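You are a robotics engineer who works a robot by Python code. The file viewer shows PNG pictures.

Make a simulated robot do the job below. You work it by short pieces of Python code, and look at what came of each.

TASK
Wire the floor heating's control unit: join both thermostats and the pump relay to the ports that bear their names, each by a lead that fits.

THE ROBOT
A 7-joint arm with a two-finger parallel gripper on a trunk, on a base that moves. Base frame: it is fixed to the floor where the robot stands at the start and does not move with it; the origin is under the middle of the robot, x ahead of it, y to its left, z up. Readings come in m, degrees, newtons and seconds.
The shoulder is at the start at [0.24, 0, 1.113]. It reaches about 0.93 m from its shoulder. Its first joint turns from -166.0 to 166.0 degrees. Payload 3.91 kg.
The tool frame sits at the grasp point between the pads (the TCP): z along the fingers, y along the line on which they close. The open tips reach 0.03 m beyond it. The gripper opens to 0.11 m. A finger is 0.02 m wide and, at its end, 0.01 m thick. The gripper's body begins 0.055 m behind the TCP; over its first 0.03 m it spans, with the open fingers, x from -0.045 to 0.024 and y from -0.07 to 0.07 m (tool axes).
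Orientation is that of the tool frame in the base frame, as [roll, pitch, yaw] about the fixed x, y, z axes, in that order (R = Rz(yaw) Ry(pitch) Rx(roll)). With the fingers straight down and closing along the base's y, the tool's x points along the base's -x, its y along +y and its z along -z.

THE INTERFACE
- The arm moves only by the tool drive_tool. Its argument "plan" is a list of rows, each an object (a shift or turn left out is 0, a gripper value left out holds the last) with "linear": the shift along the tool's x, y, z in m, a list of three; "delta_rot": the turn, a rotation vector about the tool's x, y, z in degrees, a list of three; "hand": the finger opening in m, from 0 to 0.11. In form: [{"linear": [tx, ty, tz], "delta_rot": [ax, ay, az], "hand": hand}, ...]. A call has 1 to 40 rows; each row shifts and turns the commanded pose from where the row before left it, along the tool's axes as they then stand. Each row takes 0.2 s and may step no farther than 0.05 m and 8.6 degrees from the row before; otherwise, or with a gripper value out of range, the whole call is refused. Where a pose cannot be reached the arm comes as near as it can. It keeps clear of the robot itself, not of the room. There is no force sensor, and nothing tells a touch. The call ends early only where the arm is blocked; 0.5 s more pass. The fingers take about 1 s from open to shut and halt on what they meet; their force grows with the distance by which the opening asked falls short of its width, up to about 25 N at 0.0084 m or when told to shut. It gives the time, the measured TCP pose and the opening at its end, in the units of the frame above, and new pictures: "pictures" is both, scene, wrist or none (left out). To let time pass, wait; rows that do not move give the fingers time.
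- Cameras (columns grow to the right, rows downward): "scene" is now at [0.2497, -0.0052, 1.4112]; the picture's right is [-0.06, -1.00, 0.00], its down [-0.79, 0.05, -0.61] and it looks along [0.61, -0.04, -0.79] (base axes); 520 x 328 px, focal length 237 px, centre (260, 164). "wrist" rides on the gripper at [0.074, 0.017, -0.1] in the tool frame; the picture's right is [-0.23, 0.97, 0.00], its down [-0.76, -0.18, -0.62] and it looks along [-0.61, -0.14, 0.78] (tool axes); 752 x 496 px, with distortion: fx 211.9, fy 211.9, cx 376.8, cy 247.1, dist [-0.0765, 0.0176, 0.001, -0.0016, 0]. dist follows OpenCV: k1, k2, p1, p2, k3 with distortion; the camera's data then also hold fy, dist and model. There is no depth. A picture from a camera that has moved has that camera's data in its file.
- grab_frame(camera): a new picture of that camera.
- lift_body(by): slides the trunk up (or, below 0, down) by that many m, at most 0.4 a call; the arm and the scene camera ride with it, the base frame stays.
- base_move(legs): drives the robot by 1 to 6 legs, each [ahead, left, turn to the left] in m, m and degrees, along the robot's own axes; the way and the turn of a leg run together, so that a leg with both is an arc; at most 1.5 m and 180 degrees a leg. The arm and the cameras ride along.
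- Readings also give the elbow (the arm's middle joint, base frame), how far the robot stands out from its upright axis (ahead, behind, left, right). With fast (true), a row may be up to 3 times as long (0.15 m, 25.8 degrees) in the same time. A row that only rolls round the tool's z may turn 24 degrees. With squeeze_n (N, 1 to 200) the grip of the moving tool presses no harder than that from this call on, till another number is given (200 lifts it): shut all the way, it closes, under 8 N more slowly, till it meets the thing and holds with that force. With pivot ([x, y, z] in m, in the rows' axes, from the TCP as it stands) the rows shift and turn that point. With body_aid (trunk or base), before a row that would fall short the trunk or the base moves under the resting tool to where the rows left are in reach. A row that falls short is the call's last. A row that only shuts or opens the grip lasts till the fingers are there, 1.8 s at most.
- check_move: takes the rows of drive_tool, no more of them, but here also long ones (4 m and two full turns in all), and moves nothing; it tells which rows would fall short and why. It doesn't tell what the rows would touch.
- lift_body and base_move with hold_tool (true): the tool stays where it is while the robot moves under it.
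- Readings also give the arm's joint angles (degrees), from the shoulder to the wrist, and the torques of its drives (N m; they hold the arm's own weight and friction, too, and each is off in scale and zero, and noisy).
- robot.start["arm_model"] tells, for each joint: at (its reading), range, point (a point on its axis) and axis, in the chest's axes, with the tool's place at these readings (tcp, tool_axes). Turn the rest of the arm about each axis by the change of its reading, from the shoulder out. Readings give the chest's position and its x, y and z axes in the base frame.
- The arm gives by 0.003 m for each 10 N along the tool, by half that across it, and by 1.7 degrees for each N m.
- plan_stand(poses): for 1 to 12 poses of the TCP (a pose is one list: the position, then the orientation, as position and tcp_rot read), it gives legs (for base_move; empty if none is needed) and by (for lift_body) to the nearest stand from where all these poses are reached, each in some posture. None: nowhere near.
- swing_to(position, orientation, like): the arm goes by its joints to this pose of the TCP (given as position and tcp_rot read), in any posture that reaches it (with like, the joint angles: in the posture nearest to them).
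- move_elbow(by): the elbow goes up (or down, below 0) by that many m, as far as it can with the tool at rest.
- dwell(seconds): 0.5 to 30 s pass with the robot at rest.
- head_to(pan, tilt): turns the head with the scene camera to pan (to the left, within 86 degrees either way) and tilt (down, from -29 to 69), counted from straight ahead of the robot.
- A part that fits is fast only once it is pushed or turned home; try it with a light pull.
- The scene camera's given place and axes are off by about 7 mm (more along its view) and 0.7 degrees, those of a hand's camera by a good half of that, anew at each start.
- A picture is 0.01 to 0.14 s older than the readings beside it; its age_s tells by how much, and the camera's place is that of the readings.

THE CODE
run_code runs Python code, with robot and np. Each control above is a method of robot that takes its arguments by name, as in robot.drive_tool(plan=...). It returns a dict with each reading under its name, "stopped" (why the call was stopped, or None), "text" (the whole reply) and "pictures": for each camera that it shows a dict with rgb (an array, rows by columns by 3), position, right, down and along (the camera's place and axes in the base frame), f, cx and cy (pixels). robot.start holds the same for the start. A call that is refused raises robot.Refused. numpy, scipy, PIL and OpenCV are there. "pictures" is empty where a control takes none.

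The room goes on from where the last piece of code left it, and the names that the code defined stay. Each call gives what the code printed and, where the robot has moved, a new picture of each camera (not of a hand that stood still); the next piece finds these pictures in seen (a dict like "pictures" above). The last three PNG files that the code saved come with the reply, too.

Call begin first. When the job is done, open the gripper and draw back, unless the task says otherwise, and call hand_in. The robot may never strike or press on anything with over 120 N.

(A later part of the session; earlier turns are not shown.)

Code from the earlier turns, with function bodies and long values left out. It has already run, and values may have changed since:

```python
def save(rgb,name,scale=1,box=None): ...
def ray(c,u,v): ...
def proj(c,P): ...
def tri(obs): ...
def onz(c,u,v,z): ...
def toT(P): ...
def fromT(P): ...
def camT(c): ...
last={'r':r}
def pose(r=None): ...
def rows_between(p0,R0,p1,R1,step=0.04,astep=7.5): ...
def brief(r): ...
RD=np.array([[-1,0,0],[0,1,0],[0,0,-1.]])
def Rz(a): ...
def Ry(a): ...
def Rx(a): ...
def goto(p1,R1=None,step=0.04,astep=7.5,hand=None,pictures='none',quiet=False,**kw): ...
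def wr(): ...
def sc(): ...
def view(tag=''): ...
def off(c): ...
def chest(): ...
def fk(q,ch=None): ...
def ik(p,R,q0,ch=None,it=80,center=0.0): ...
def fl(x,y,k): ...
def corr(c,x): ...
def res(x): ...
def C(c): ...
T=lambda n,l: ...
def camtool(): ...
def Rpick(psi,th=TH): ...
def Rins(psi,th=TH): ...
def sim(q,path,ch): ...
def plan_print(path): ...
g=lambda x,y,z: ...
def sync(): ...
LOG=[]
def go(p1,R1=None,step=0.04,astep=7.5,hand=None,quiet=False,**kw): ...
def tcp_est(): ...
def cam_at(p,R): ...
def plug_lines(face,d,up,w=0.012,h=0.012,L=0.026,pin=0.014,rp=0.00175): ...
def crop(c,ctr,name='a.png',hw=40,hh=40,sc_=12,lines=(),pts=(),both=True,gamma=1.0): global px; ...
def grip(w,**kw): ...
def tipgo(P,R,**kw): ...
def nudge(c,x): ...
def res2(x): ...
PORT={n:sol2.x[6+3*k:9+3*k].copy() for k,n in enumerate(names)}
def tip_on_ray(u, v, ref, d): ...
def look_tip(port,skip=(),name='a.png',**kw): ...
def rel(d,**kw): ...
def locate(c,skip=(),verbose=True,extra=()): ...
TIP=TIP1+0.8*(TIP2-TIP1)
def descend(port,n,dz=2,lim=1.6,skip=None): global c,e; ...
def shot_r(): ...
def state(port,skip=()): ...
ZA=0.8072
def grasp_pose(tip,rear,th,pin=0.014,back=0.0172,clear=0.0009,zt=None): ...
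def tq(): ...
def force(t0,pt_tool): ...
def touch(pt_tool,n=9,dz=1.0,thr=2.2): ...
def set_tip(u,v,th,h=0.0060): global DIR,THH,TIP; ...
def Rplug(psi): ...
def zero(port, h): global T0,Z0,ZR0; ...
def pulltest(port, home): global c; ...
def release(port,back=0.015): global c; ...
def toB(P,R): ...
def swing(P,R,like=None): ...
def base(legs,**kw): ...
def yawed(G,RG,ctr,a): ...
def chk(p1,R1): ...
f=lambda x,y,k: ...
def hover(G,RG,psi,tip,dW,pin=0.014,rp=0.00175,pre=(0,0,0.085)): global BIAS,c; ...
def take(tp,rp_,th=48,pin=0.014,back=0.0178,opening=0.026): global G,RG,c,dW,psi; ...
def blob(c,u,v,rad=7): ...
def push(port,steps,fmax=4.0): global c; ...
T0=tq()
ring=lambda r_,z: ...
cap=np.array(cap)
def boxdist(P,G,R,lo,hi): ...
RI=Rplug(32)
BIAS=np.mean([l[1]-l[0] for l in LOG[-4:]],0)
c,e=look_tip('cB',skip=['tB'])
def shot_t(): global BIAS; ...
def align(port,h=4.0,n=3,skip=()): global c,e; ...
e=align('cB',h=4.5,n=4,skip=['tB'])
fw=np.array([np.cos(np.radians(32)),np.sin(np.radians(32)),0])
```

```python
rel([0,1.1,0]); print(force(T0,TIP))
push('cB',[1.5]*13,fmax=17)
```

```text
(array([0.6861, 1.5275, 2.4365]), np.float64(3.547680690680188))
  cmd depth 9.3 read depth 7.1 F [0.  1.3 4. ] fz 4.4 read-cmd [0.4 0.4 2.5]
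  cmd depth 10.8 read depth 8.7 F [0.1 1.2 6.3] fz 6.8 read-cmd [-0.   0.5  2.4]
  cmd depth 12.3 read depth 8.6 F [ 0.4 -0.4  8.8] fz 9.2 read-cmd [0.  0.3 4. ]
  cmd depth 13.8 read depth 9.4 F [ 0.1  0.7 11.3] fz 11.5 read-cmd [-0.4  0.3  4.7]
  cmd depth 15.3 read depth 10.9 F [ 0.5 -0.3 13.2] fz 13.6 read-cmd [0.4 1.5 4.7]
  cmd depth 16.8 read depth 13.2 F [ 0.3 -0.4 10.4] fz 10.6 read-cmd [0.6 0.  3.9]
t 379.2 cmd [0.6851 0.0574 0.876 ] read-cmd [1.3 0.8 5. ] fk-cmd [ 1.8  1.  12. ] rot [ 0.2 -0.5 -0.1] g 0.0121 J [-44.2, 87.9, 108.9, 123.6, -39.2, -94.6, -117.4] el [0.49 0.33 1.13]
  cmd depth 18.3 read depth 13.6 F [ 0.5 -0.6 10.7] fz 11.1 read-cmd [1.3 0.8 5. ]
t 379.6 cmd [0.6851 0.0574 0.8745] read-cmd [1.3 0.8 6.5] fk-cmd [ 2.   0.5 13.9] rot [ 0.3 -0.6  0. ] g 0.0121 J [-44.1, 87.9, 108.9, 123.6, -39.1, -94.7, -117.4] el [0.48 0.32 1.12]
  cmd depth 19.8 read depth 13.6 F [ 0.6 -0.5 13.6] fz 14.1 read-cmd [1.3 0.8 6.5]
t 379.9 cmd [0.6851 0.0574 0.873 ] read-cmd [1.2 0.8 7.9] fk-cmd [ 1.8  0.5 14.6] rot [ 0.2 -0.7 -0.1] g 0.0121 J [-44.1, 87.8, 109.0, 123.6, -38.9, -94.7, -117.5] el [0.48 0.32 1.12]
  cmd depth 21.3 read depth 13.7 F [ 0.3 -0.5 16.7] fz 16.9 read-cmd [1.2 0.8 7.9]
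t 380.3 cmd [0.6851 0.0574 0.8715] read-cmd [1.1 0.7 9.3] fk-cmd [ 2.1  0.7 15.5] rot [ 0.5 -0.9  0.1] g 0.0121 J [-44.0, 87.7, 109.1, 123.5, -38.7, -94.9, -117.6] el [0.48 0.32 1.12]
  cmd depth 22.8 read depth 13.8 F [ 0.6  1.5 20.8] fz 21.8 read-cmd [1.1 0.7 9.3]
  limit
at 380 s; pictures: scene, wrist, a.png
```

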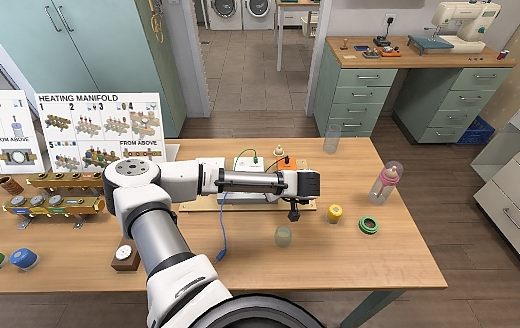

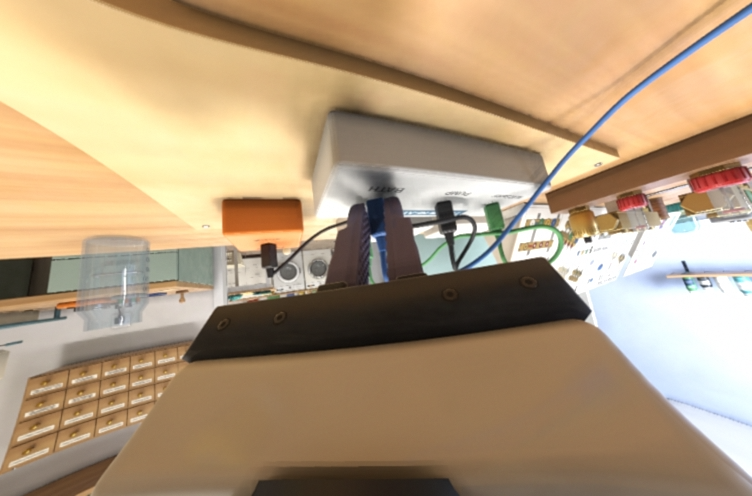

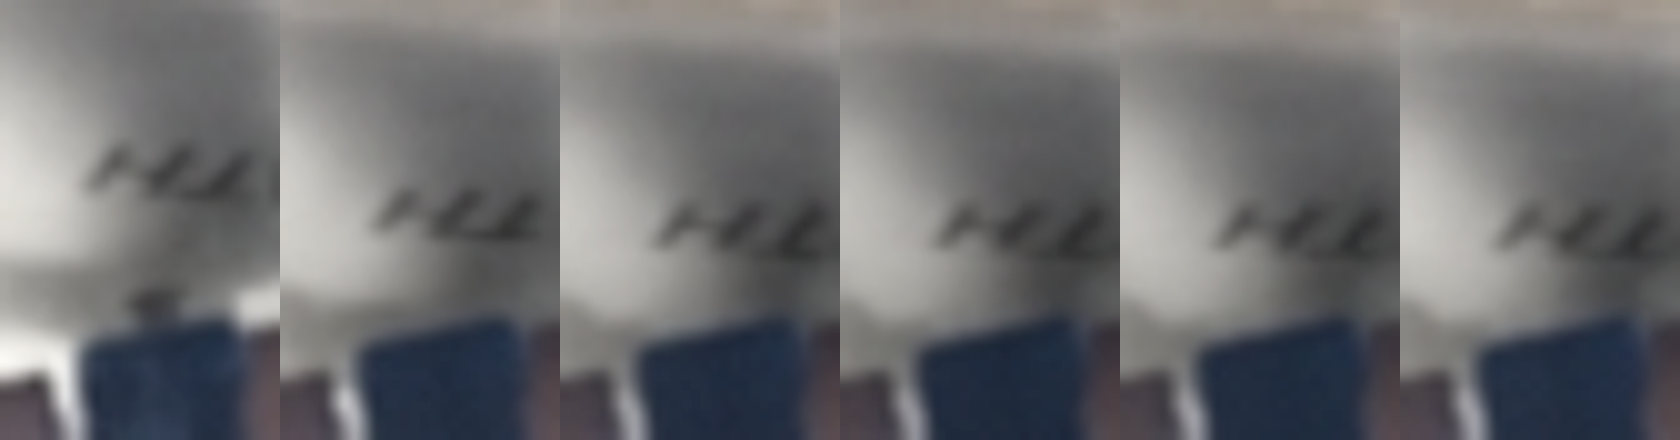

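```python
def pulltest2(port):
    for k in range(12):
        rel([0,0,1.5 if force(T0,TIP)[0][2]>2 else 0.8]); F,fz=force(T0,TIP)
        if F[2]<-2.5: break
    print('pull',F.round(1),'read depth %.1f'%((ZR0-pose()[0][2])*1000))
    for k in range(12):
        rel([0,0,-2]); F,fz=force(T0,TIP)
        if F[2]>14.5: break
    print('push',F.round(1),'read depth %.1f'%((ZR0-pose()[0][2])*1000))
    for k in range(12):
        rel([0,0,1.5]); F,fz=force(T0,TIP)
        if F[2]<3.5: break
    print('rest',F.round(1),'read depth %.1f'%((ZR0-pose()[0][2])*1000))
pulltest2('cB'); release('cB')
go([0.63,0.02,0.99],Rz(25)@Ry(-28)@RD,step=0.02)
go([0.60,0.18,1.0],Rz(-15)@Ry(5)@RD,step=0.03)
d1=shot_r()
go([0.55,0.23,0.94],Rz(-25)@Ry(25)@RD,step=0.03)
d2=shot_r()
save(np.vstack([x['rgb'][:290] for x in (d1,d2)]),'c.png',2)
```

```text
t 380.8 cmd [0.6851 0.0574 0.873 ] read-cmd [1.1 0.7 7.8] fk-cmd [ 1.9 -0.1 14.7] rot [ 0.4 -0.9  0.1] g 0.0121 J [-44.0, 87.7, 109.0, 123.6, -38.7, -94.9, -117.5] el [0.48 0.32 1.12]
t 381.2 cmd [0.6851 0.0574 0.8745] read-cmd [1.2 0.8 6.4] fk-cmd [ 2.   0.5 13.6] rot [ 0.2 -0.7 -0.1] g 0.0121 J [-44.1, 87.7, 108.9, 123.6, -38.8, -94.9, -117.4] el [0.49 0.32 1.13]
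t 381.6 cmd [0.6851 0.0574 0.876 ] read-cmd [1.3 0.8 5. ] fk-cmd [ 1.6  0.7 12. ] rot [ 0.2 -0.5 -0.2] g 0.0121 J [-44.2, 87.7, 108.8, 123.6, -39.1, -94.8, -117.2] el [0.49 0.32 1.13]
pull [ 1.1 -0.9 -3.3] read depth 13.3
t 385.2 cmd [0.6851 0.0574 0.8761] read-cmd [1.4 0.8 4.9] fk-cmd [ 2.2  1.1 15. ] rot [ 0.2 -0.3  0.1] g 0.0121 J [-44.0, 88.4, 108.7, 123.6, -39.8, -94.8, -117.5] el [0.49 0.32 1.13]
t 385.5 cmd [0.6851 0.0574 0.8741] read-cmd [1.4 0.8 6.9] fk-cmd [ 1.7  0.  16.5] rot [ 0.3 -0.5  0.1] g 0.0121 J [-44.0, 88.3, 108.7, 123.7, -39.7, -94.7, -117.5] el [0.49 0.32 1.13]
t 385.9 cmd [0.6851 0.0574 0.8721] read-cmd [1.2 0.8 8.8] fk-cmd [ 1.8  0.3 18.1] rot [ 0.4 -0.7  0.2] g 0.0121 J [-44.0, 88.2, 108.8, 123.7, -39.4, -94.8, -117.6] el [0.49 0.32 1.13]
push [ 0.5 -0.9 17.6] read depth 13.7
t 386.3 cmd [0.6851 0.0574 0.8736] read-cmd [1.2 0.6 7.3] fk-cmd [ 1.9  0.2 16.5] rot [ 0.4 -0.7  0.2] g 0.0121 J [-43.9, 88.2, 108.8, 123.6, -39.5, -94.9, -117.6] el [0.48 0.32 1.12]
t 386.7 cmd [0.6851 0.0574 0.8751] read-cmd [1.4 0.6 5.9] fk-cmd [ 1.7 -0.4 15.6] rot [ 0.4 -0.3  0.2] g 0.0121 J [-43.9, 88.2, 108.6, 123.6, -39.8, -94.9, -117.4] el [0.49 0.32 1.13]
rest [ 1.7 -0.3  2.3] read depth 13.5
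grip 0.0281 None
t 389.4 cmd [0.6554 0.0388 0.9004] read-cmd [ 0.6  3.2 -0.6] fk-cmd [ 1.7  3.  11.6] rot [ 0.1 -0.1 -0. ] g 0.0281 J [-43.1, 88.9, 106.2, 128.9, -42.4, -100.0, -120.3] el [0.49 0.32 1.14]
t 390.8 cmd [0.63 0.02 0.99] read-cmd [-0.6  2.   0.4] fk-cmd [ 0.7  1.8 -7.4] rot [0.3 0.  0. ] g 0.0281 J [-46.9, 89.2, 89.2, 131.4, -63.3, -100.5, -107.4] el [0.48 0.34 1.17]
t 392.7 cmd [0.6  0.18 1.  ] read-cmd [ 2.5  2.1 -0.4] fk-cmd [ 3.3  2.2 -9.7] rot [-0.1 -0.2 -0.2] g 0.0281 J [-70.7, 90.1, 84.8, 119.2, -95.4, -98.4, -34.3] el [0.36 0.43 1.18]
t 393.9 cmd [0.55 0.23 0.94] read-cmd [1.2 1.4 0.2] fk-cmd [ 1.7  1.6 -1.6] rot [ 0.  -0.   0.1] g 0.0281 J [-69.6, 100.0, 102.1, 116.5, -102.4, -98.4, -20.4] el [0.36 0.42 1.22]
at 394 s; pictures: scene, wrist, b.png, c.png
```

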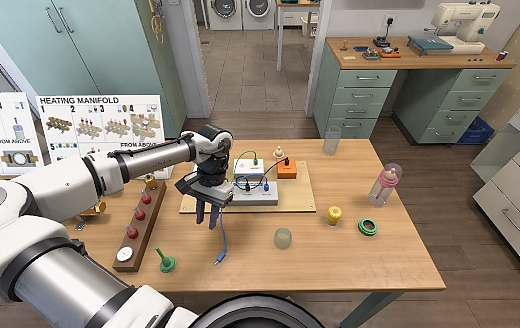

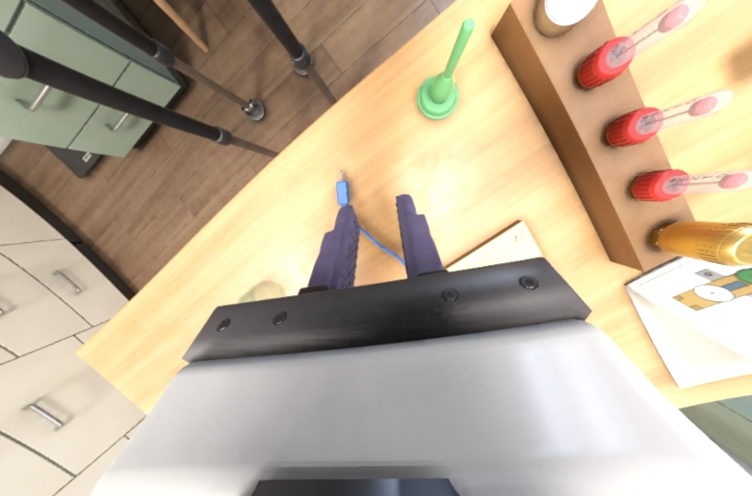

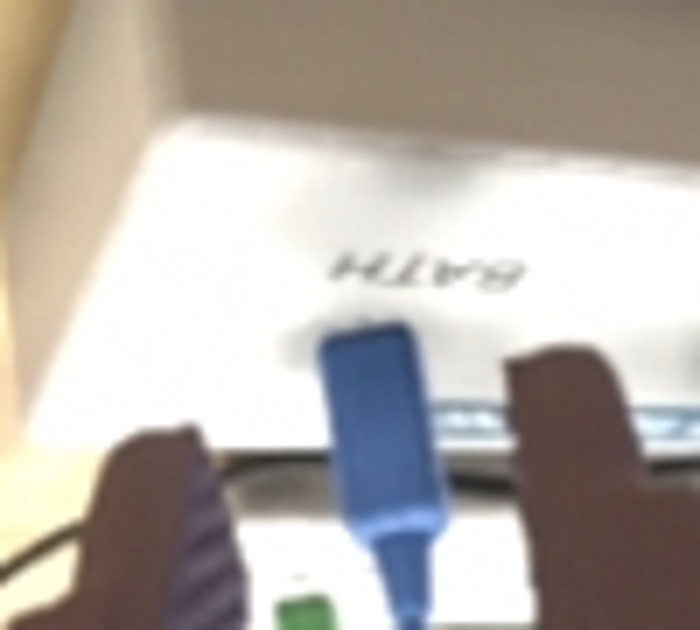

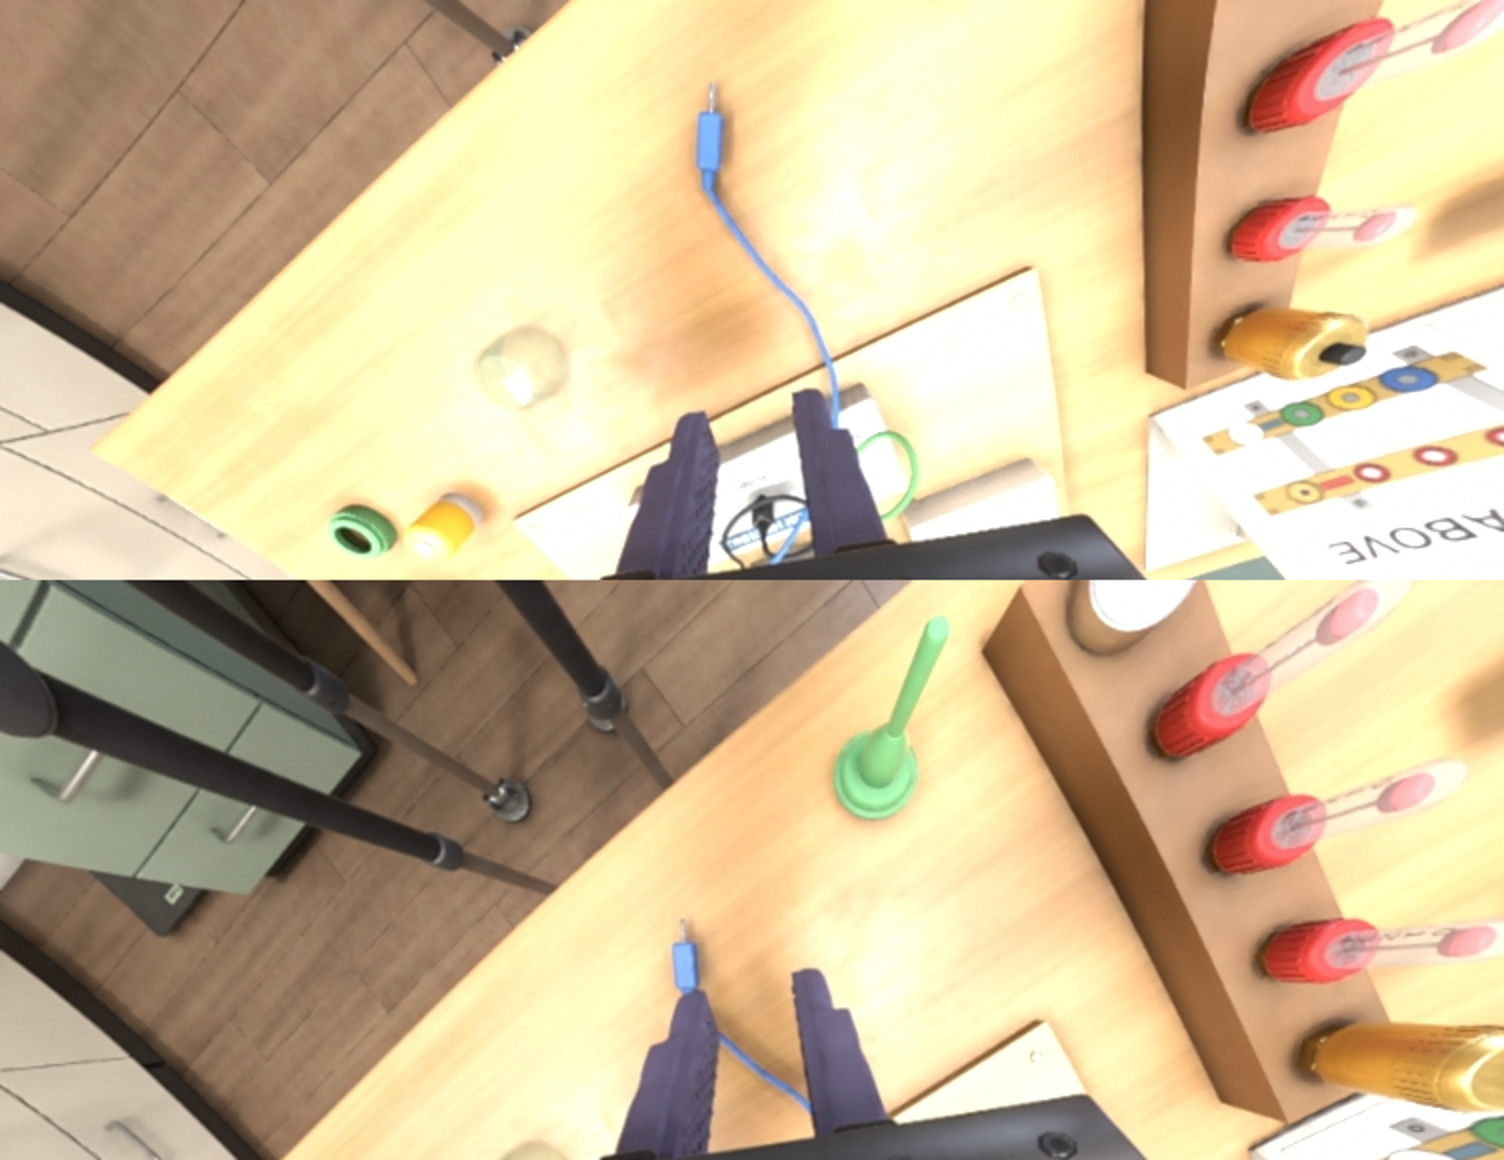

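```python
f=lambda x,y,k:(x/2-0.25,(y-580*k)/2-0.25)
T('tip',[(d1,*f(713,81,0)),(d2,*f(683,917,1))])
tipB=onz(d1,*f(713,81,0),ZA); rearB=onz(d1,*f(708,187,0),ZA); print(tipB,rearB,onz(d2,*f(683,917,1),ZA))
G,RG,dW,psi=grasp_pose(tipB,rearB,47); print(G,psi,boxdist(cap,G,RG,[-0.045,-0.07,-0.085],[0.024,0.07,-0.055]))
for nm,pt in dict(a=(-0.045,0.07,-0.055),b=(-0.045,-0.07,-0.055),c=(-0.06,0.03,-0.1),d=(-0.06,-0.03,-0.1),e=(-0.05,0,-0.14),g=(-0.055,0,-0.205)).items(): print(nm,G+RG@np.array(pt))
RI=Rins(-55,47)
plan_print([('above',G+[0,0,0.07],Rpick(psi,40)),('pick',G,RG),('up',[0.52,0.2,0.95],Rpick(-35,25)),('top',[0.66,0.17,1.10],Rpick(-40,-20)),('x',[0.79,0.24,1.02],Rpick(-55,-42)),('ins',PORT['tB']-RI@TIP,RI)])
Gi=PORT['tB']-[0,0,0.014]-RI@TIP
for nm,pt in dict(cam=(0.074,0.017,-0.1),a=(0.024,0.07,-0.055),b=(0.024,-0.07,-0.055),w=(0,0,-0.205)).items(): print(nm,Gi+RI@np.array(pt))
print('poster foot',onz(d1,*f(1150,414,0),0.802),'rack corner',onz(d1,*f(1148,374,0),0.80)); T('brass top',[(d1,*f(1342,355,0)),(sc(),149,176)])
```

```text
tip [0.4748 0.2207 0.8056] [array([-0.2, -0.5]), array([0.2, 0.3])]
[0.4756 0.2207 0.8072] [0.516  0.1933 0.8072] [0.4747 0.221  0.8072]
[0.5139 0.1947 0.8294] -34.068093511933355 0.03610692227576437
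a [0.6119 0.213  0.834 ]
b [0.5335 0.097  0.834 ]
c [0.6252 0.1557 0.8537]
d [0.5916 0.106  0.8537]
e [0.627  0.1183 0.8883]
g [0.6692 0.0897 0.929 ]
   above [ -57.  101.  114.  118. -105. -101.  -23.] err 0.0 elbow [0.43 0.38 1.22] wrist [0.62 0.12 1.06]
   pick [ -50.   94.  123.  109. -102. -100.  -23.] err 0.0 elbow [0.46 0.36 1.17] wrist [0.64 0.11 0.97]
   up [ -69.  104.  102.  126. -103.  -96.  -20.] err 0.0 elbow [0.37 0.41 1.24] wrist [0.59 0.15 1.14]
   top [ -74.   95.   72.  117. -101.  -84.   -5.] err 0.0 elbow [0.33 0.44 1.2 ] wrist [0.61 0.22 1.29]
   x [-68.  74.  71.  88. -99. -74.  39.] err 0.0 elbow [0.37 0.41 1.08] wrist [0.71 0.35 1.17]
   ins [-65.  63.  73.  76. -93. -71.  54.] err 0.0 elbow [0.37 0.38 1.01] wrist [0.73 0.38 1.04]
cam [0.7575 0.3781 0.9031]
a [0.8395 0.3534 0.9043]
b [0.7248 0.2731 0.9043]
w [0.7335 0.3827 1.0304]
poster foot [0.7983 0.4302 0.802 ] rack corner [0.763  0.4303 0.8   ]
brass top [0.73   0.4492 0.9024] [array([3.8, 4.1]), array([0.1, 1.6])]
at 394 s; pictures: none, as the robot has not moved
```

```python
G,RG,dW,psi=grasp_pose(tipB,rearB,46)
hover(G,RG,psi,tipB,dW,pre=(0.0,0,0.08))
```

```text
t 394.9 cmd [0.5135 0.195  0.9096] read-cmd [1.6 1.  0.9] fk-cmd [1.  1.3 6.8] rot [ 0.4 -0.1 -0. ] g 0.0281 J [-58.8, 103.3, 111.8, 119.4, -106.0, -100.0, -22.3] el [0.42 0.38 1.22]
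t 395.8 cmd [0.5135 0.195  0.8796] read-cmd [-0.8  1.   1. ] fk-cmd [0.7 1.5 6.4] rot [ 0.3  0.  -0. ] g 0.0281 J [-51.5, 102.4, 120.2, 113.6, -108.1, -100.4, -21.6] el [0.45 0.36 1.22]
t 396.6 cmd [0.5135 0.195  0.8596] read-cmd [ 1.   2.9 -0.3] fk-cmd [1.3 2.3 5.7] rot [ 0.2 -0.2 -0.2] g 0.0281 J [-50.4, 100.8, 122.5, 112.2, -106.5, -98.7, -21.4] el [0.46 0.36 1.2 ]
bias [0.0006 0.0016 0.0005]
(344.5, 178.5)
at 397 s; pictures: scene, wrist, a.png
```

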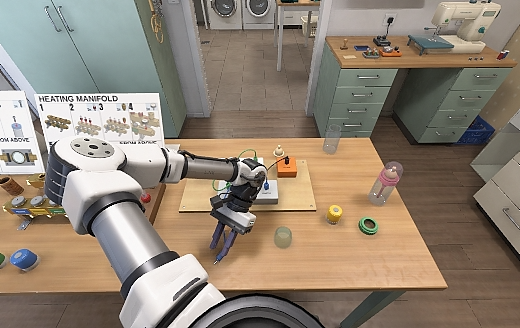

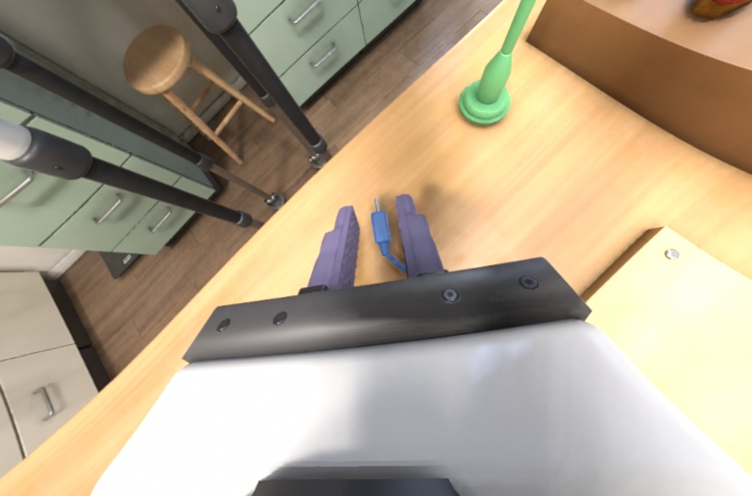

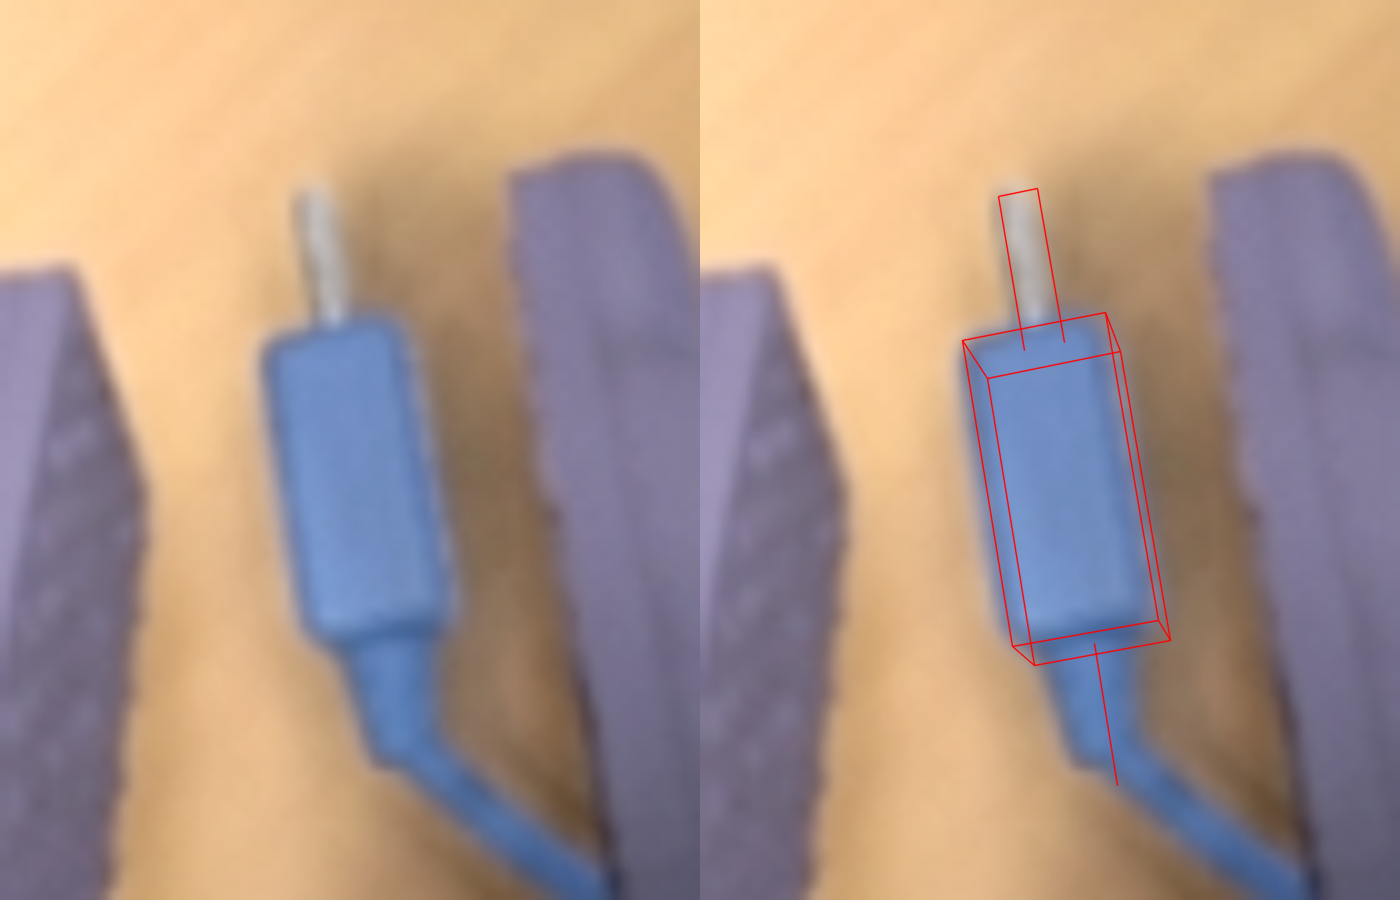

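```python
take((344.5+31.2,178.5+18.2),(344.5+40.3,178.5+76.5),th=46,pin=0.0145,back=0.0182)
```

```text
[0.4746 0.2209 0.8072] [0.5166 0.1918 0.8072] 0.05114151780061764
[0.5135 0.194  0.8296] -34.6928970861325
t 397.5 cmd [0.5129 0.1924 0.8441] read-cmd [ 1.3  0.9 -0.6] fk-cmd [1.  0.7 5.6] rot [0.3 0.  0.1] g 0.0258 J [-49.4, 98.9, 123.6, 111.4, -105.0, -98.1, -22.0] el [0.46 0.35 1.19]
  z 0.8321 F [ 0.5 -0.1  0.8] fz 0.4 read-cmd [0.6 1.6 1.4]
  z 0.8311 F [ 0.4 -0.1  0.6] fz 0.2 read-cmd [0.2 1.7 0.1]
  z 0.8301 F [ 0.4 -0.2  0.4] fz 0.0 read-cmd [-0.1  0.1 -0.2]
  z 0.8291 F [ 0.1  0.  -0.2] fz -0.2 read-cmd [1.3 2.  0.6]
  z 0.8281 F [-0.1 -0.1  0.1] fz 0.1 read-cmd [1.8 1.2 0.3]
  z 0.8271 F [-0.2  0.9  0.5] fz 0.9 read-cmd [ 1.6 -0.2  0.2]
  z 0.8261 F [-0.3  0.1  3.1] fz 3.3 read-cmd [ 1.6 -0.2  1.2]
contact 0.8277954809847216 expected 0.8282329649009795
grip 0.0119 None
(345.5, 164.5)
at 403 s; pictures: scene, wrist, a.png
```

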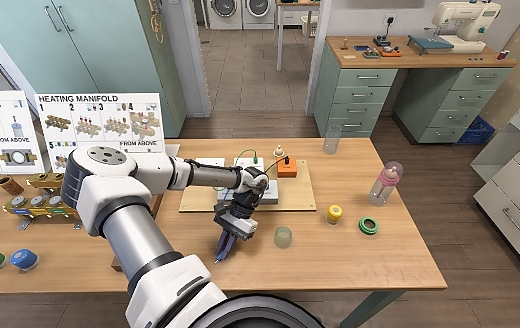

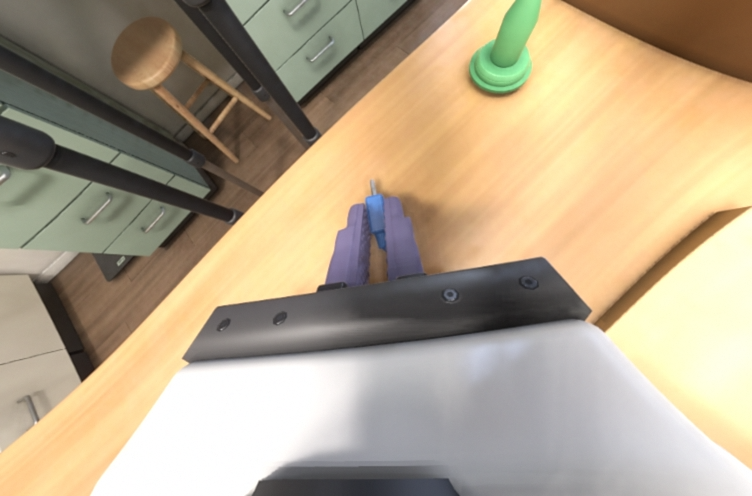

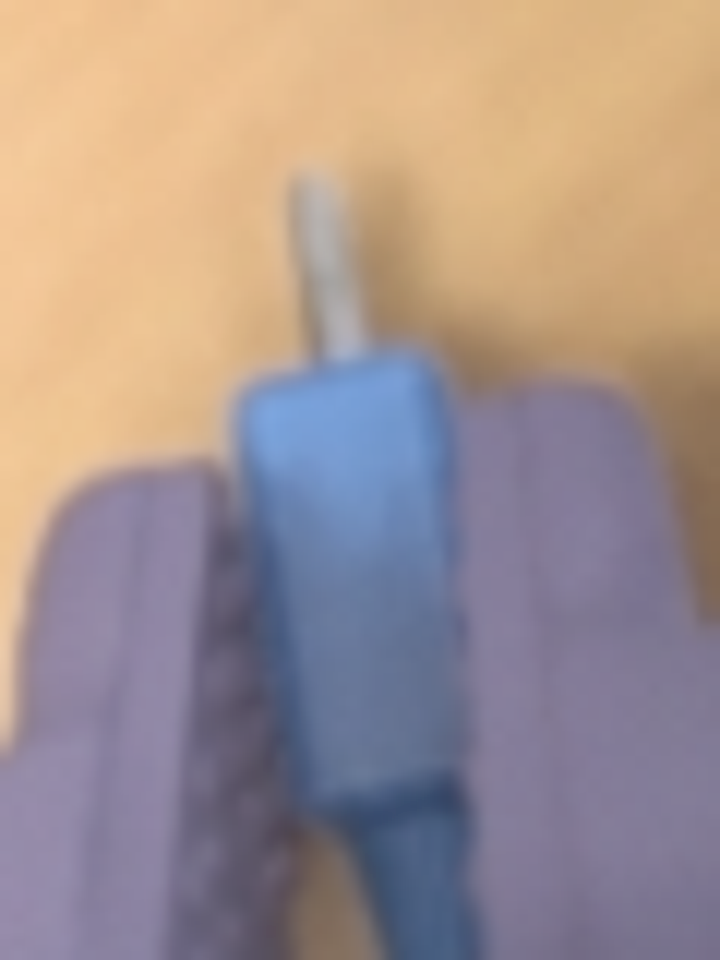

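```python
set_tip(371.7,178.8,46,h=0.0059)
RI=Rplug(-50)
path=[('up',[0.52,0.195,0.89],Rpick(-35,40)),('1',[0.55,0.20,1.0],Rpick(-37,15)),('2',[0.62,0.21,1.09],Rpick(-42,-15)),('3',[0.72,0.23,1.10],Rpick(-48,-35)),('4',[0.79,0.26,1.04],Rpick(-50,-43))]
plan_print(path)
ims=[]
for nm,P,R in path:
    t=chk(P,R)['text']
    if 'every row' not in t: print(t); break
    go(P,R,step=0.015,astep=4); ims.append(sc()['rgb'][60:240,150:330])
    if toT(last['r']['elbow'])[2]<1.12:
        r=robot.move_elbow(by=0.1); last['r']=r; print('elbow',toT(r['elbow']))
save(np.hstack(ims[-3:]),'b.png',3)
```

```text
TIP [0.0176 0.     0.0501] ahead of finger 0.01977843573954346
   up [ -56.  101.  115.  117. -105. -100.  -21.] err 0.0 elbow [0.43 0.38 1.21] wrist [0.63 0.12 1.05]
   1 [ -73.  104.   90.  125. -105.  -96.  -14.] err 0.0 elbow [0.34 0.42 1.24] wrist [0.59 0.17 1.2 ]
   2 [ -82.   96.   72.  119. -104.  -87.    1.] err 0.0 elbow [0.29 0.45 1.2 ] wrist [0.58 0.25 1.29]
   3 [ -76.   85.   69.  103. -102.  -79.   20.] err 0.0 elbow [0.33 0.44 1.13] wrist [0.64 0.32 1.27]
   4 [-69.  75.  69.  88. -98. -75.  35.] err 0.0 elbow [0.36 0.42 1.08] wrist [0.7  0.37 1.19]
t 404.3 cmd [0.52  0.195 0.89 ] read-cmd [0.5 0.8 1.2] fk-cmd [1.1 0.6 8.9] rot [ 0.2  0.3 -0.3] g 0.0118 J [-54.3, 104.6, 117.1, 116.3, -107.0, -97.4, -20.1] el [0.44 0.36 1.23]
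t 406.3 cmd [0.55 0.2  1.  ] read-cmd [0.2 1.1 0.2] fk-cmd [1.5 1.5 8.4] rot [-0.2  0.1 -0. ] g 0.0118 J [-73.3, 109.4, 92.9, 124.1, -108.0, -91.7, -11.7] el [0.34 0.41 1.28]
t 408.5 cmd [0.62 0.21 1.09] read-cmd [ 0.8  2.4 -0.3] fk-cmd [1.4 2.1 7. ] rot [ 0.3 -0.  -0.1] g 0.0118 J [-83.3, 102.5, 76.0, 118.7, -108.5, -81.1, 3.6] el [0.28 0.44 1.24]
t 410.7 cmd [0.72 0.23 1.1 ] read-cmd [0.5 0.3 2.4] fk-cmd [ 1.9  0.7 10.6] rot [0.3 0.1 0. ] g 0.0118 J [-77.4, 91.8, 74.1, 102.6, -107.9, -72.6, 21.7] el [0.32 0.44 1.17]
t 412.5 cmd [0.79 0.26 1.04] read-cmd [0.5 2.7 1.6] fk-cmd [1.6 1.4 4. ] rot [0.2 0.  0.3] g 0.0118 J [-71.3, 81.2, 75.8, 88.1, -105.0, -68.3, 36.6] el [0.35 0.43 1.11]
elbow [0.3437 0.4263 1.2166]
at 414 s; pictures: scene, wrist, b.png
```

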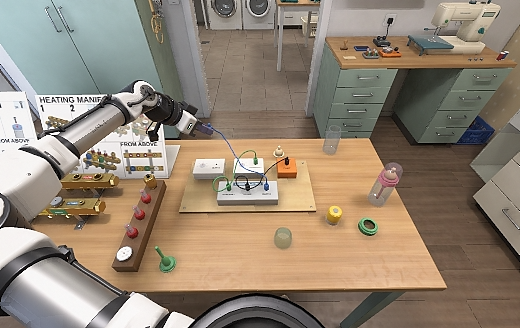

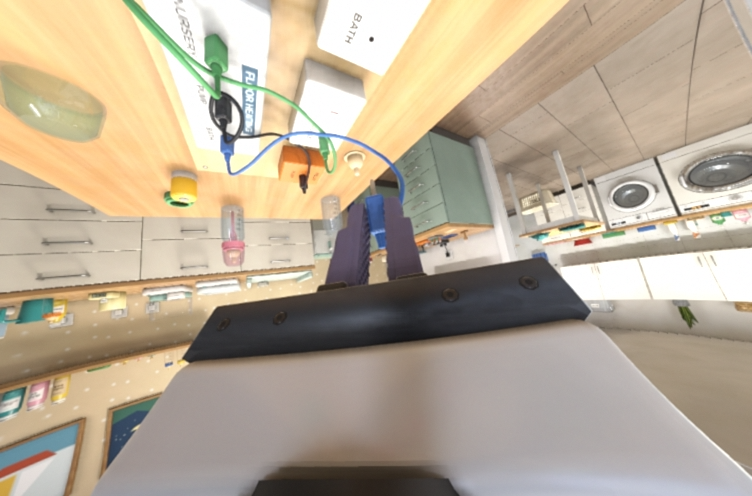

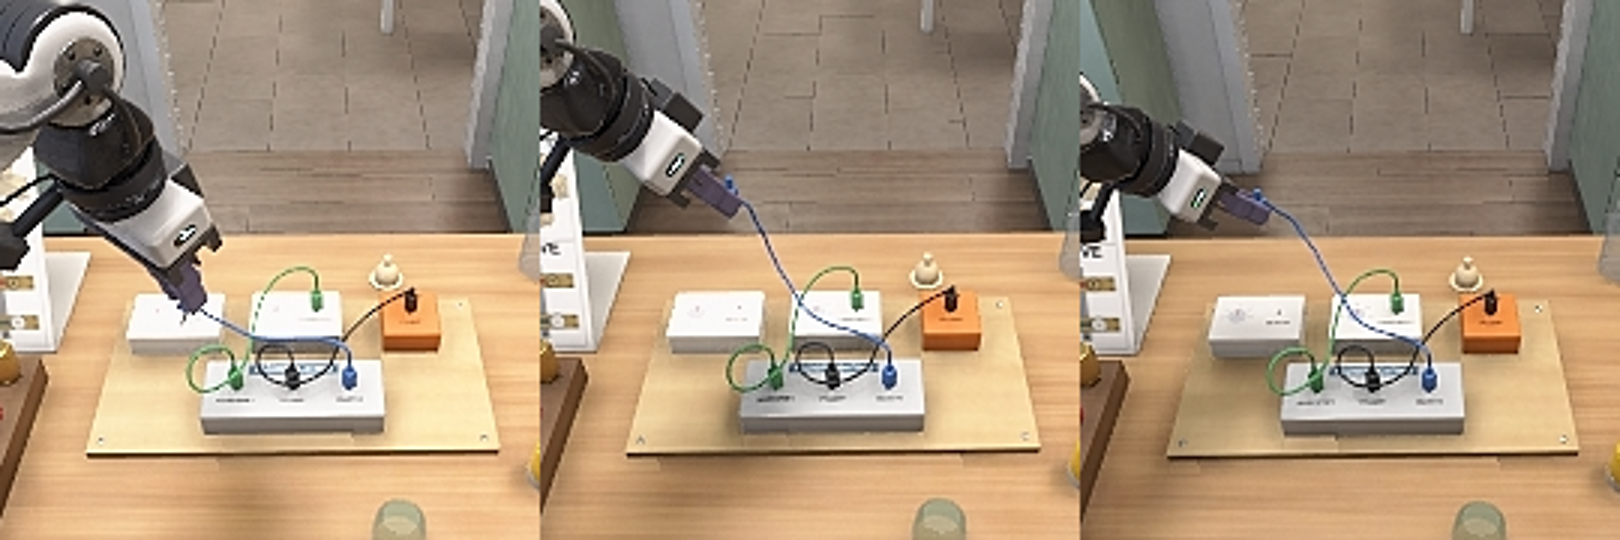

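```python
BIAS=np.mean([l[1]-l[0] for l in LOG[-5:]],0)
print(chk(PORT['tB']-[0,0,0.02]-RI@TIP,RI)['text'])
tipgo(PORT['tB']+[0,0,0.07],RI,step=0.015)
if toT(last['r']['elbow'])[2]<1.15:
    r=robot.move_elbow(by=0.07); last['r']=r; print('elbow',toT(r['elbow']))
tipgo(PORT['tB']+[0,0,0.03],RI,step=0.012)
save(wr()['rgb'][:320],'b.png',1.8)
tipgo(PORT['tB']+[0,0,0.009],RI,step=0.008)
shot=shot_t
c,e=look_tip('tB');print(px(0,0))
```

```text
every row is in reach
t 415.4 cmd [0.8119 0.2654 0.9653] read-cmd [-1.5  2.6  0.4] fk-cmd [0.  0.9 7.8] rot [0.4 0.1 0.1] g 0.0118 J [-69.4, 92.4, 98.6, 82.7, -126.2, -49.3, 51.0] el [0.36 0.42 1.16]
t 416.5 cmd [0.8119 0.2654 0.9253] read-cmd [-1.4  1.6 -1.4] fk-cmd [1.1 2.1 1.7] rot [0.5 0.2 0.1] g 0.0118 J [-68.8, 87.9, 100.3, 81.1, -123.3, -47.5, 52.9] el [0.37 0.42 1.14]
t 417.5 cmd [0.8119 0.2654 0.9043] read-cmd [-0.2  1.5  1.3] fk-cmd [1.2 1.2 3.8] rot [0.5 0.2 0.1] g 0.0118 J [-68.5, 85.9, 100.8, 80.3, -122.1, -46.9, 53.8] el [0.37 0.42 1.13]
  landmarks ['tB'] res [0. 0.] shift [ 0.2 -0.6  1.2] [-0.02 -0.01 -0.  ]
tip-port mm [-0.66  0.16  9.64] dir [-0.003  0.008 -1.   ]
(346.5, 149.5)
at 418 s; pictures: scene, wrist, b.png, a.png
```

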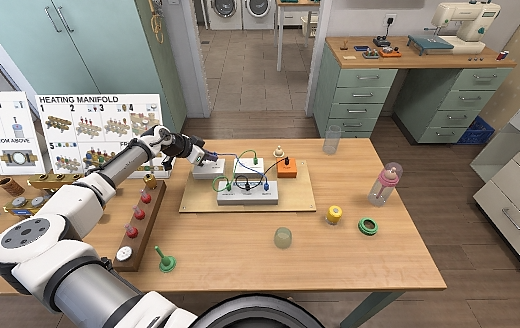

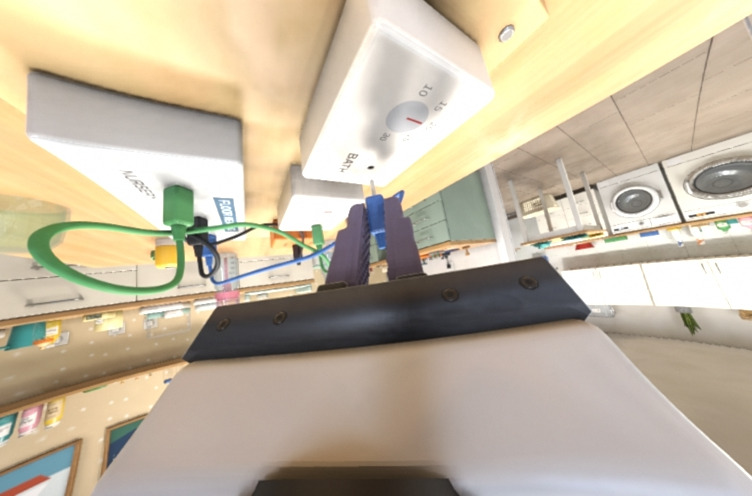

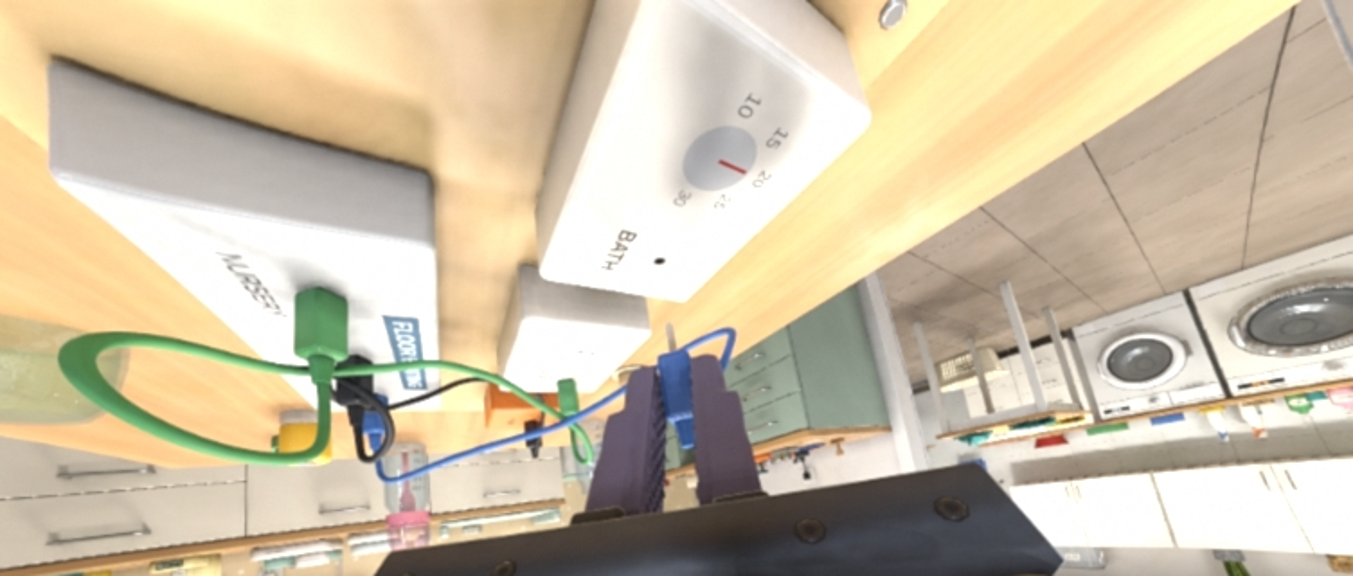

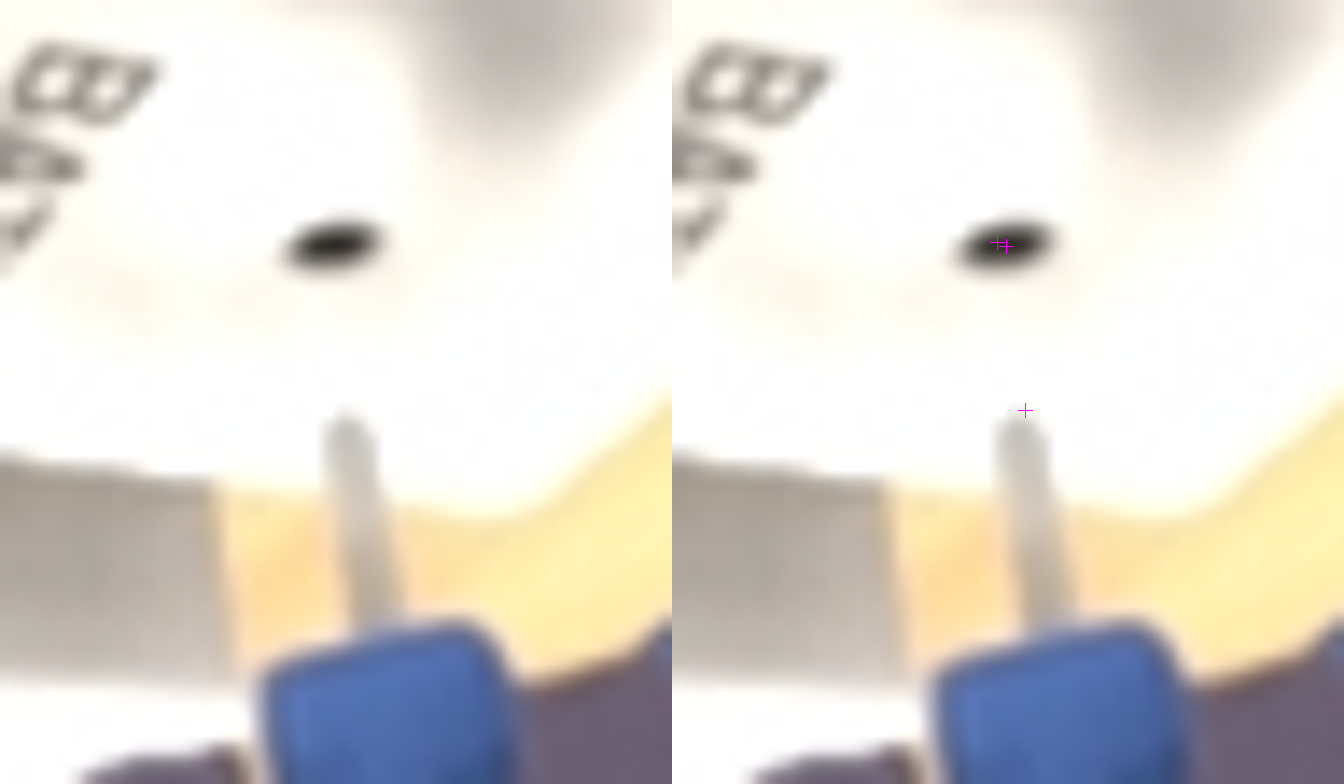

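```python
set_tip(371.2,178.9,46,h=0.0059)
e=align('tB',h=4.5,n=4); zero('tB',e[2]); push('tB',[1.5]*6,fmax=3.5)
```

```text
TIP [ 0.0176 -0.0004  0.0501] ahead of finger 0.019786109185117653
  align [-0.93 -0.06  9.63] ['tB']
  align [0.66 0.75 3.99] ['tB']
  align [-0.12 -0.06  4.8 ] ['tB']
  cmd depth -1.3 read depth -1.7 F [-0.2 -0.2  0.3] fz 0.2 read-cmd [1.5 2.3 1.2]
  cmd depth 0.2 read depth 0.1 F [-0.2  0.   0.3] fz 0.2 read-cmd [1.1 1.9 0.9]
  cmd depth 1.7 read depth 1.4 F [-0.6 -0.1  0.7] fz 0.4 read-cmd [0.7 3.3 1.1]
  cmd depth 3.2 read depth 2.5 F [-0.  -0.3  0.4] fz 0.5 read-cmd [0.7 2.4 1.5]
  cmd depth 4.7 read depth 3.5 F [ 0.2 -0.2  2.2] fz 2.4 read-cmd [1.3 2.8 2. ]
  cmd depth 6.2 read depth 4.0 F [ 0.3 -0.4  3.1] fz 3.4 read-cmd [0.4 2.8 3. ]
at 422 s; pictures: scene, wrist, a.png
```

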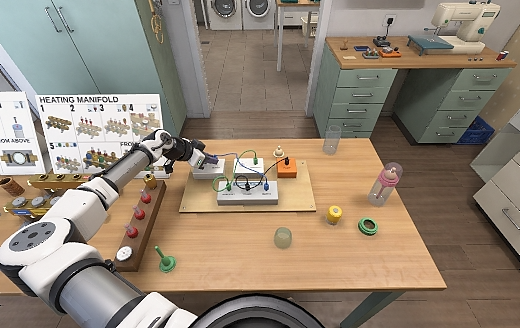

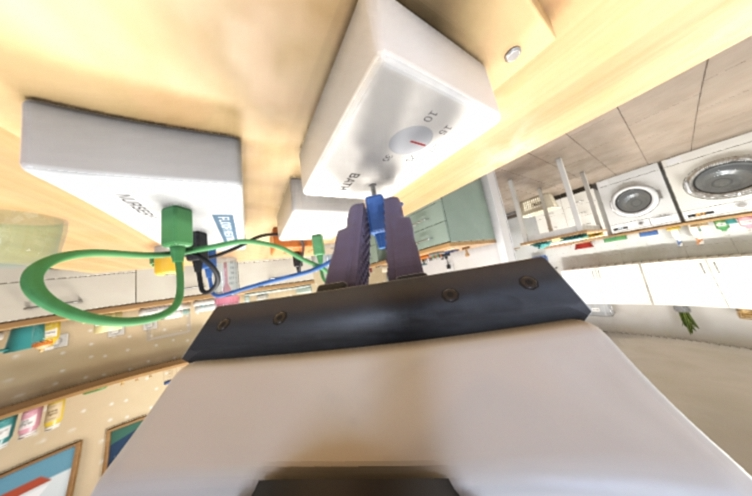

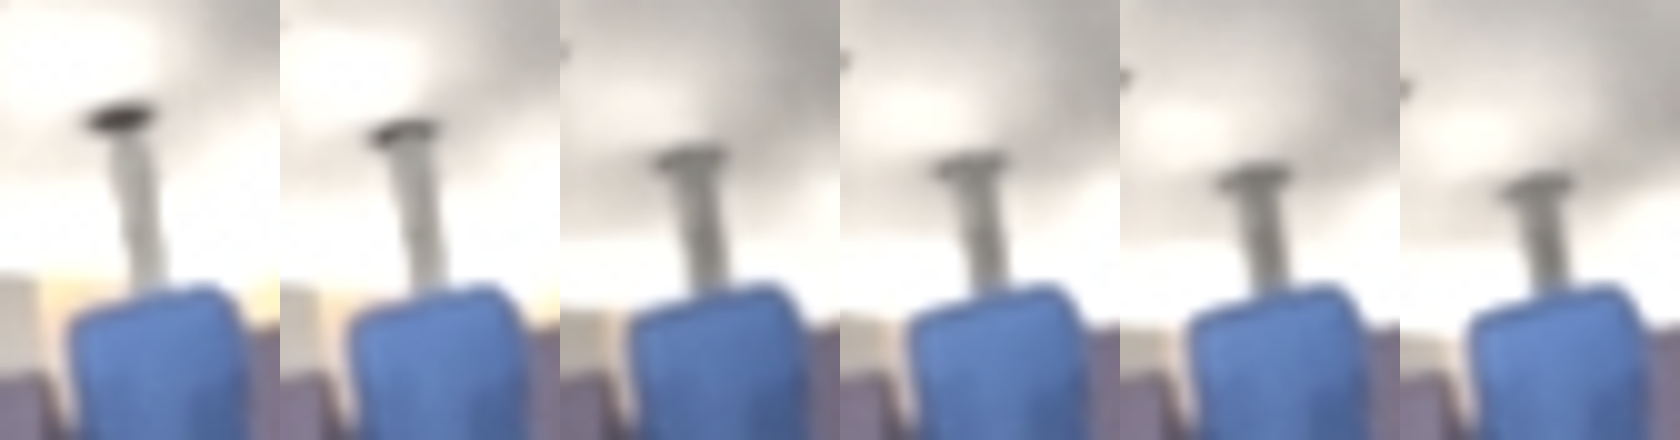

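```python
push('tB',[1.5]*16,fmax=17)
```

```text
cmd depth 7.7 read depth 6.8 F [-0.2 -0.4  4. ] fz 4.0 read-cmd [1.3 2.4 1.7]
  cmd depth 9.2 read depth 7.2 F [0.9 1.  3.3] fz 3.5 read-cmd [1.2 2.2 2.8]
  cmd depth 10.7 read depth 7.1 F [ 1.4 -0.3  3.8] fz 4.8 read-cmd [0.7 2.1 4.4]
t 424.1 cmd [0.8121 0.2647 0.8827] read-cmd [1.2 3.1 5.3] fk-cmd [2.  2.9 9.3] rot [ 0. -0. -0.] g 0.0118 J [-68.1, 84.5, 101.7, 79.0, -122.6, -46.1, 55.6] el [0.37 0.42 1.12]
  cmd depth 12.2 read depth 7.7 F [-2.  -0.7  7.6] fz 6.7 read-cmd [1.2 3.1 5.3]
t 424.5 cmd [0.8121 0.2647 0.8812] read-cmd [1.2 3.1 6.3] fk-cmd [ 2.1  2.7 10.1] rot [ 0.  -0.1  0.1] g 0.0118 J [-68.1, 84.4, 101.7, 79.0, -122.5, -46.0, 55.5] el [0.37 0.42 1.11]
  cmd depth 13.7 read depth 8.2 F [-2.6  0.6  9. ] fz 7.3 read-cmd [1.2 3.1 6.3]
t 424.9 cmd [0.8121 0.2647 0.8797] read-cmd [-0.6  1.6  5.2] fk-cmd [ 2.1  2.3 10.1] rot [ 0.1 -0.2  0.1] g 0.0118 J [-68.1, 84.2, 101.7, 79.0, -122.3, -45.9, 55.7] el [0.37 0.42 1.11]
  cmd depth 15.2 read depth 10.8 F [-2.6  0.5 11.3] fz 9.6 read-cmd [-0.6  1.6  5.2]
t 425.5 cmd [0.8121 0.2647 0.8782] read-cmd [1.2 2.9 5.3] fk-cmd [1.8 3.  9.8] rot [ 0.  -0.2  0.1] g 0.0118 J [-68.1, 84.1, 101.8, 78.9, -122.2, -45.9, 55.7] el [0.37 0.42 1.11]
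  cmd depth 16.7 read depth 12.2 F [-2.6  0.9  9.4] fz 7.6 read-cmd [1.2 2.9 5.3]
  cmd depth 18.2 read depth 15.2 F [-2.2  1.2  9.7] fz 7.9 read-cmd [0.7 2.2 3.8]
t 426.1 cmd [0.8121 0.2647 0.8752] read-cmd [0.6 2.2 5.1] fk-cmd [ 1.6  3.3 10.8] rot [ 0.1 -0.3  0.3] g 0.0118 J [-68.2, 83.8, 101.8, 78.9, -122.0, -45.7, 55.8] el [0.37 0.42 1.11]
  cmd depth 19.7 read depth 15.4 F [-0.2  0.6 11.6] fz 11.3 read-cmd [0.6 2.2 5.1]
t 426.6 cmd [0.8121 0.2647 0.8737] read-cmd [0.5 2.4 6.4] fk-cmd [ 2.   2.3 12.7] rot [ 0.  -0.5  0.3] g 0.0118 J [-68.2, 83.6, 101.6, 78.9, -122.0, -45.7, 56.0] el [0.37 0.42 1.11]
  cmd depth 21.2 read depth 15.6 F [-2.7  1.2 14. ] fz 12.0 read-cmd [0.5 2.4 6.4]
t 427.1 cmd [0.8121 0.2647 0.8722] read-cmd [0.4 2.4 7.9] fk-cmd [ 1.6  3.3 12.8] rot [-0.2 -0.6  0.2] g 0.0118 J [-68.3, 83.4, 101.6, 78.8, -122.0, -45.7, 56.1] el [0.37 0.42 1.11]
  cmd depth 22.7 read depth 15.6 F [-0.8  0.1 16.9] fz 16.4 read-cmd [0.4 2.4 7.9]
t 427.5 cmd [0.8121 0.2647 0.8707] read-cmd [0.4 2.5 9.3] fk-cmd [ 1.9  2.8 14.4] rot [-0.2 -0.7  0.2] g 0.0118 J [-68.3, 83.3, 101.5, 78.8, -122.0, -45.7, 56.3] el [0.37 0.42 1.11]
  cmd depth 24.2 read depth 15.7 F [-3.6  0.5 19.2] fz 17.0 read-cmd [0.4 2.5 9.3]
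  limit
at 428 s; pictures: scene, wrist, a.png
```

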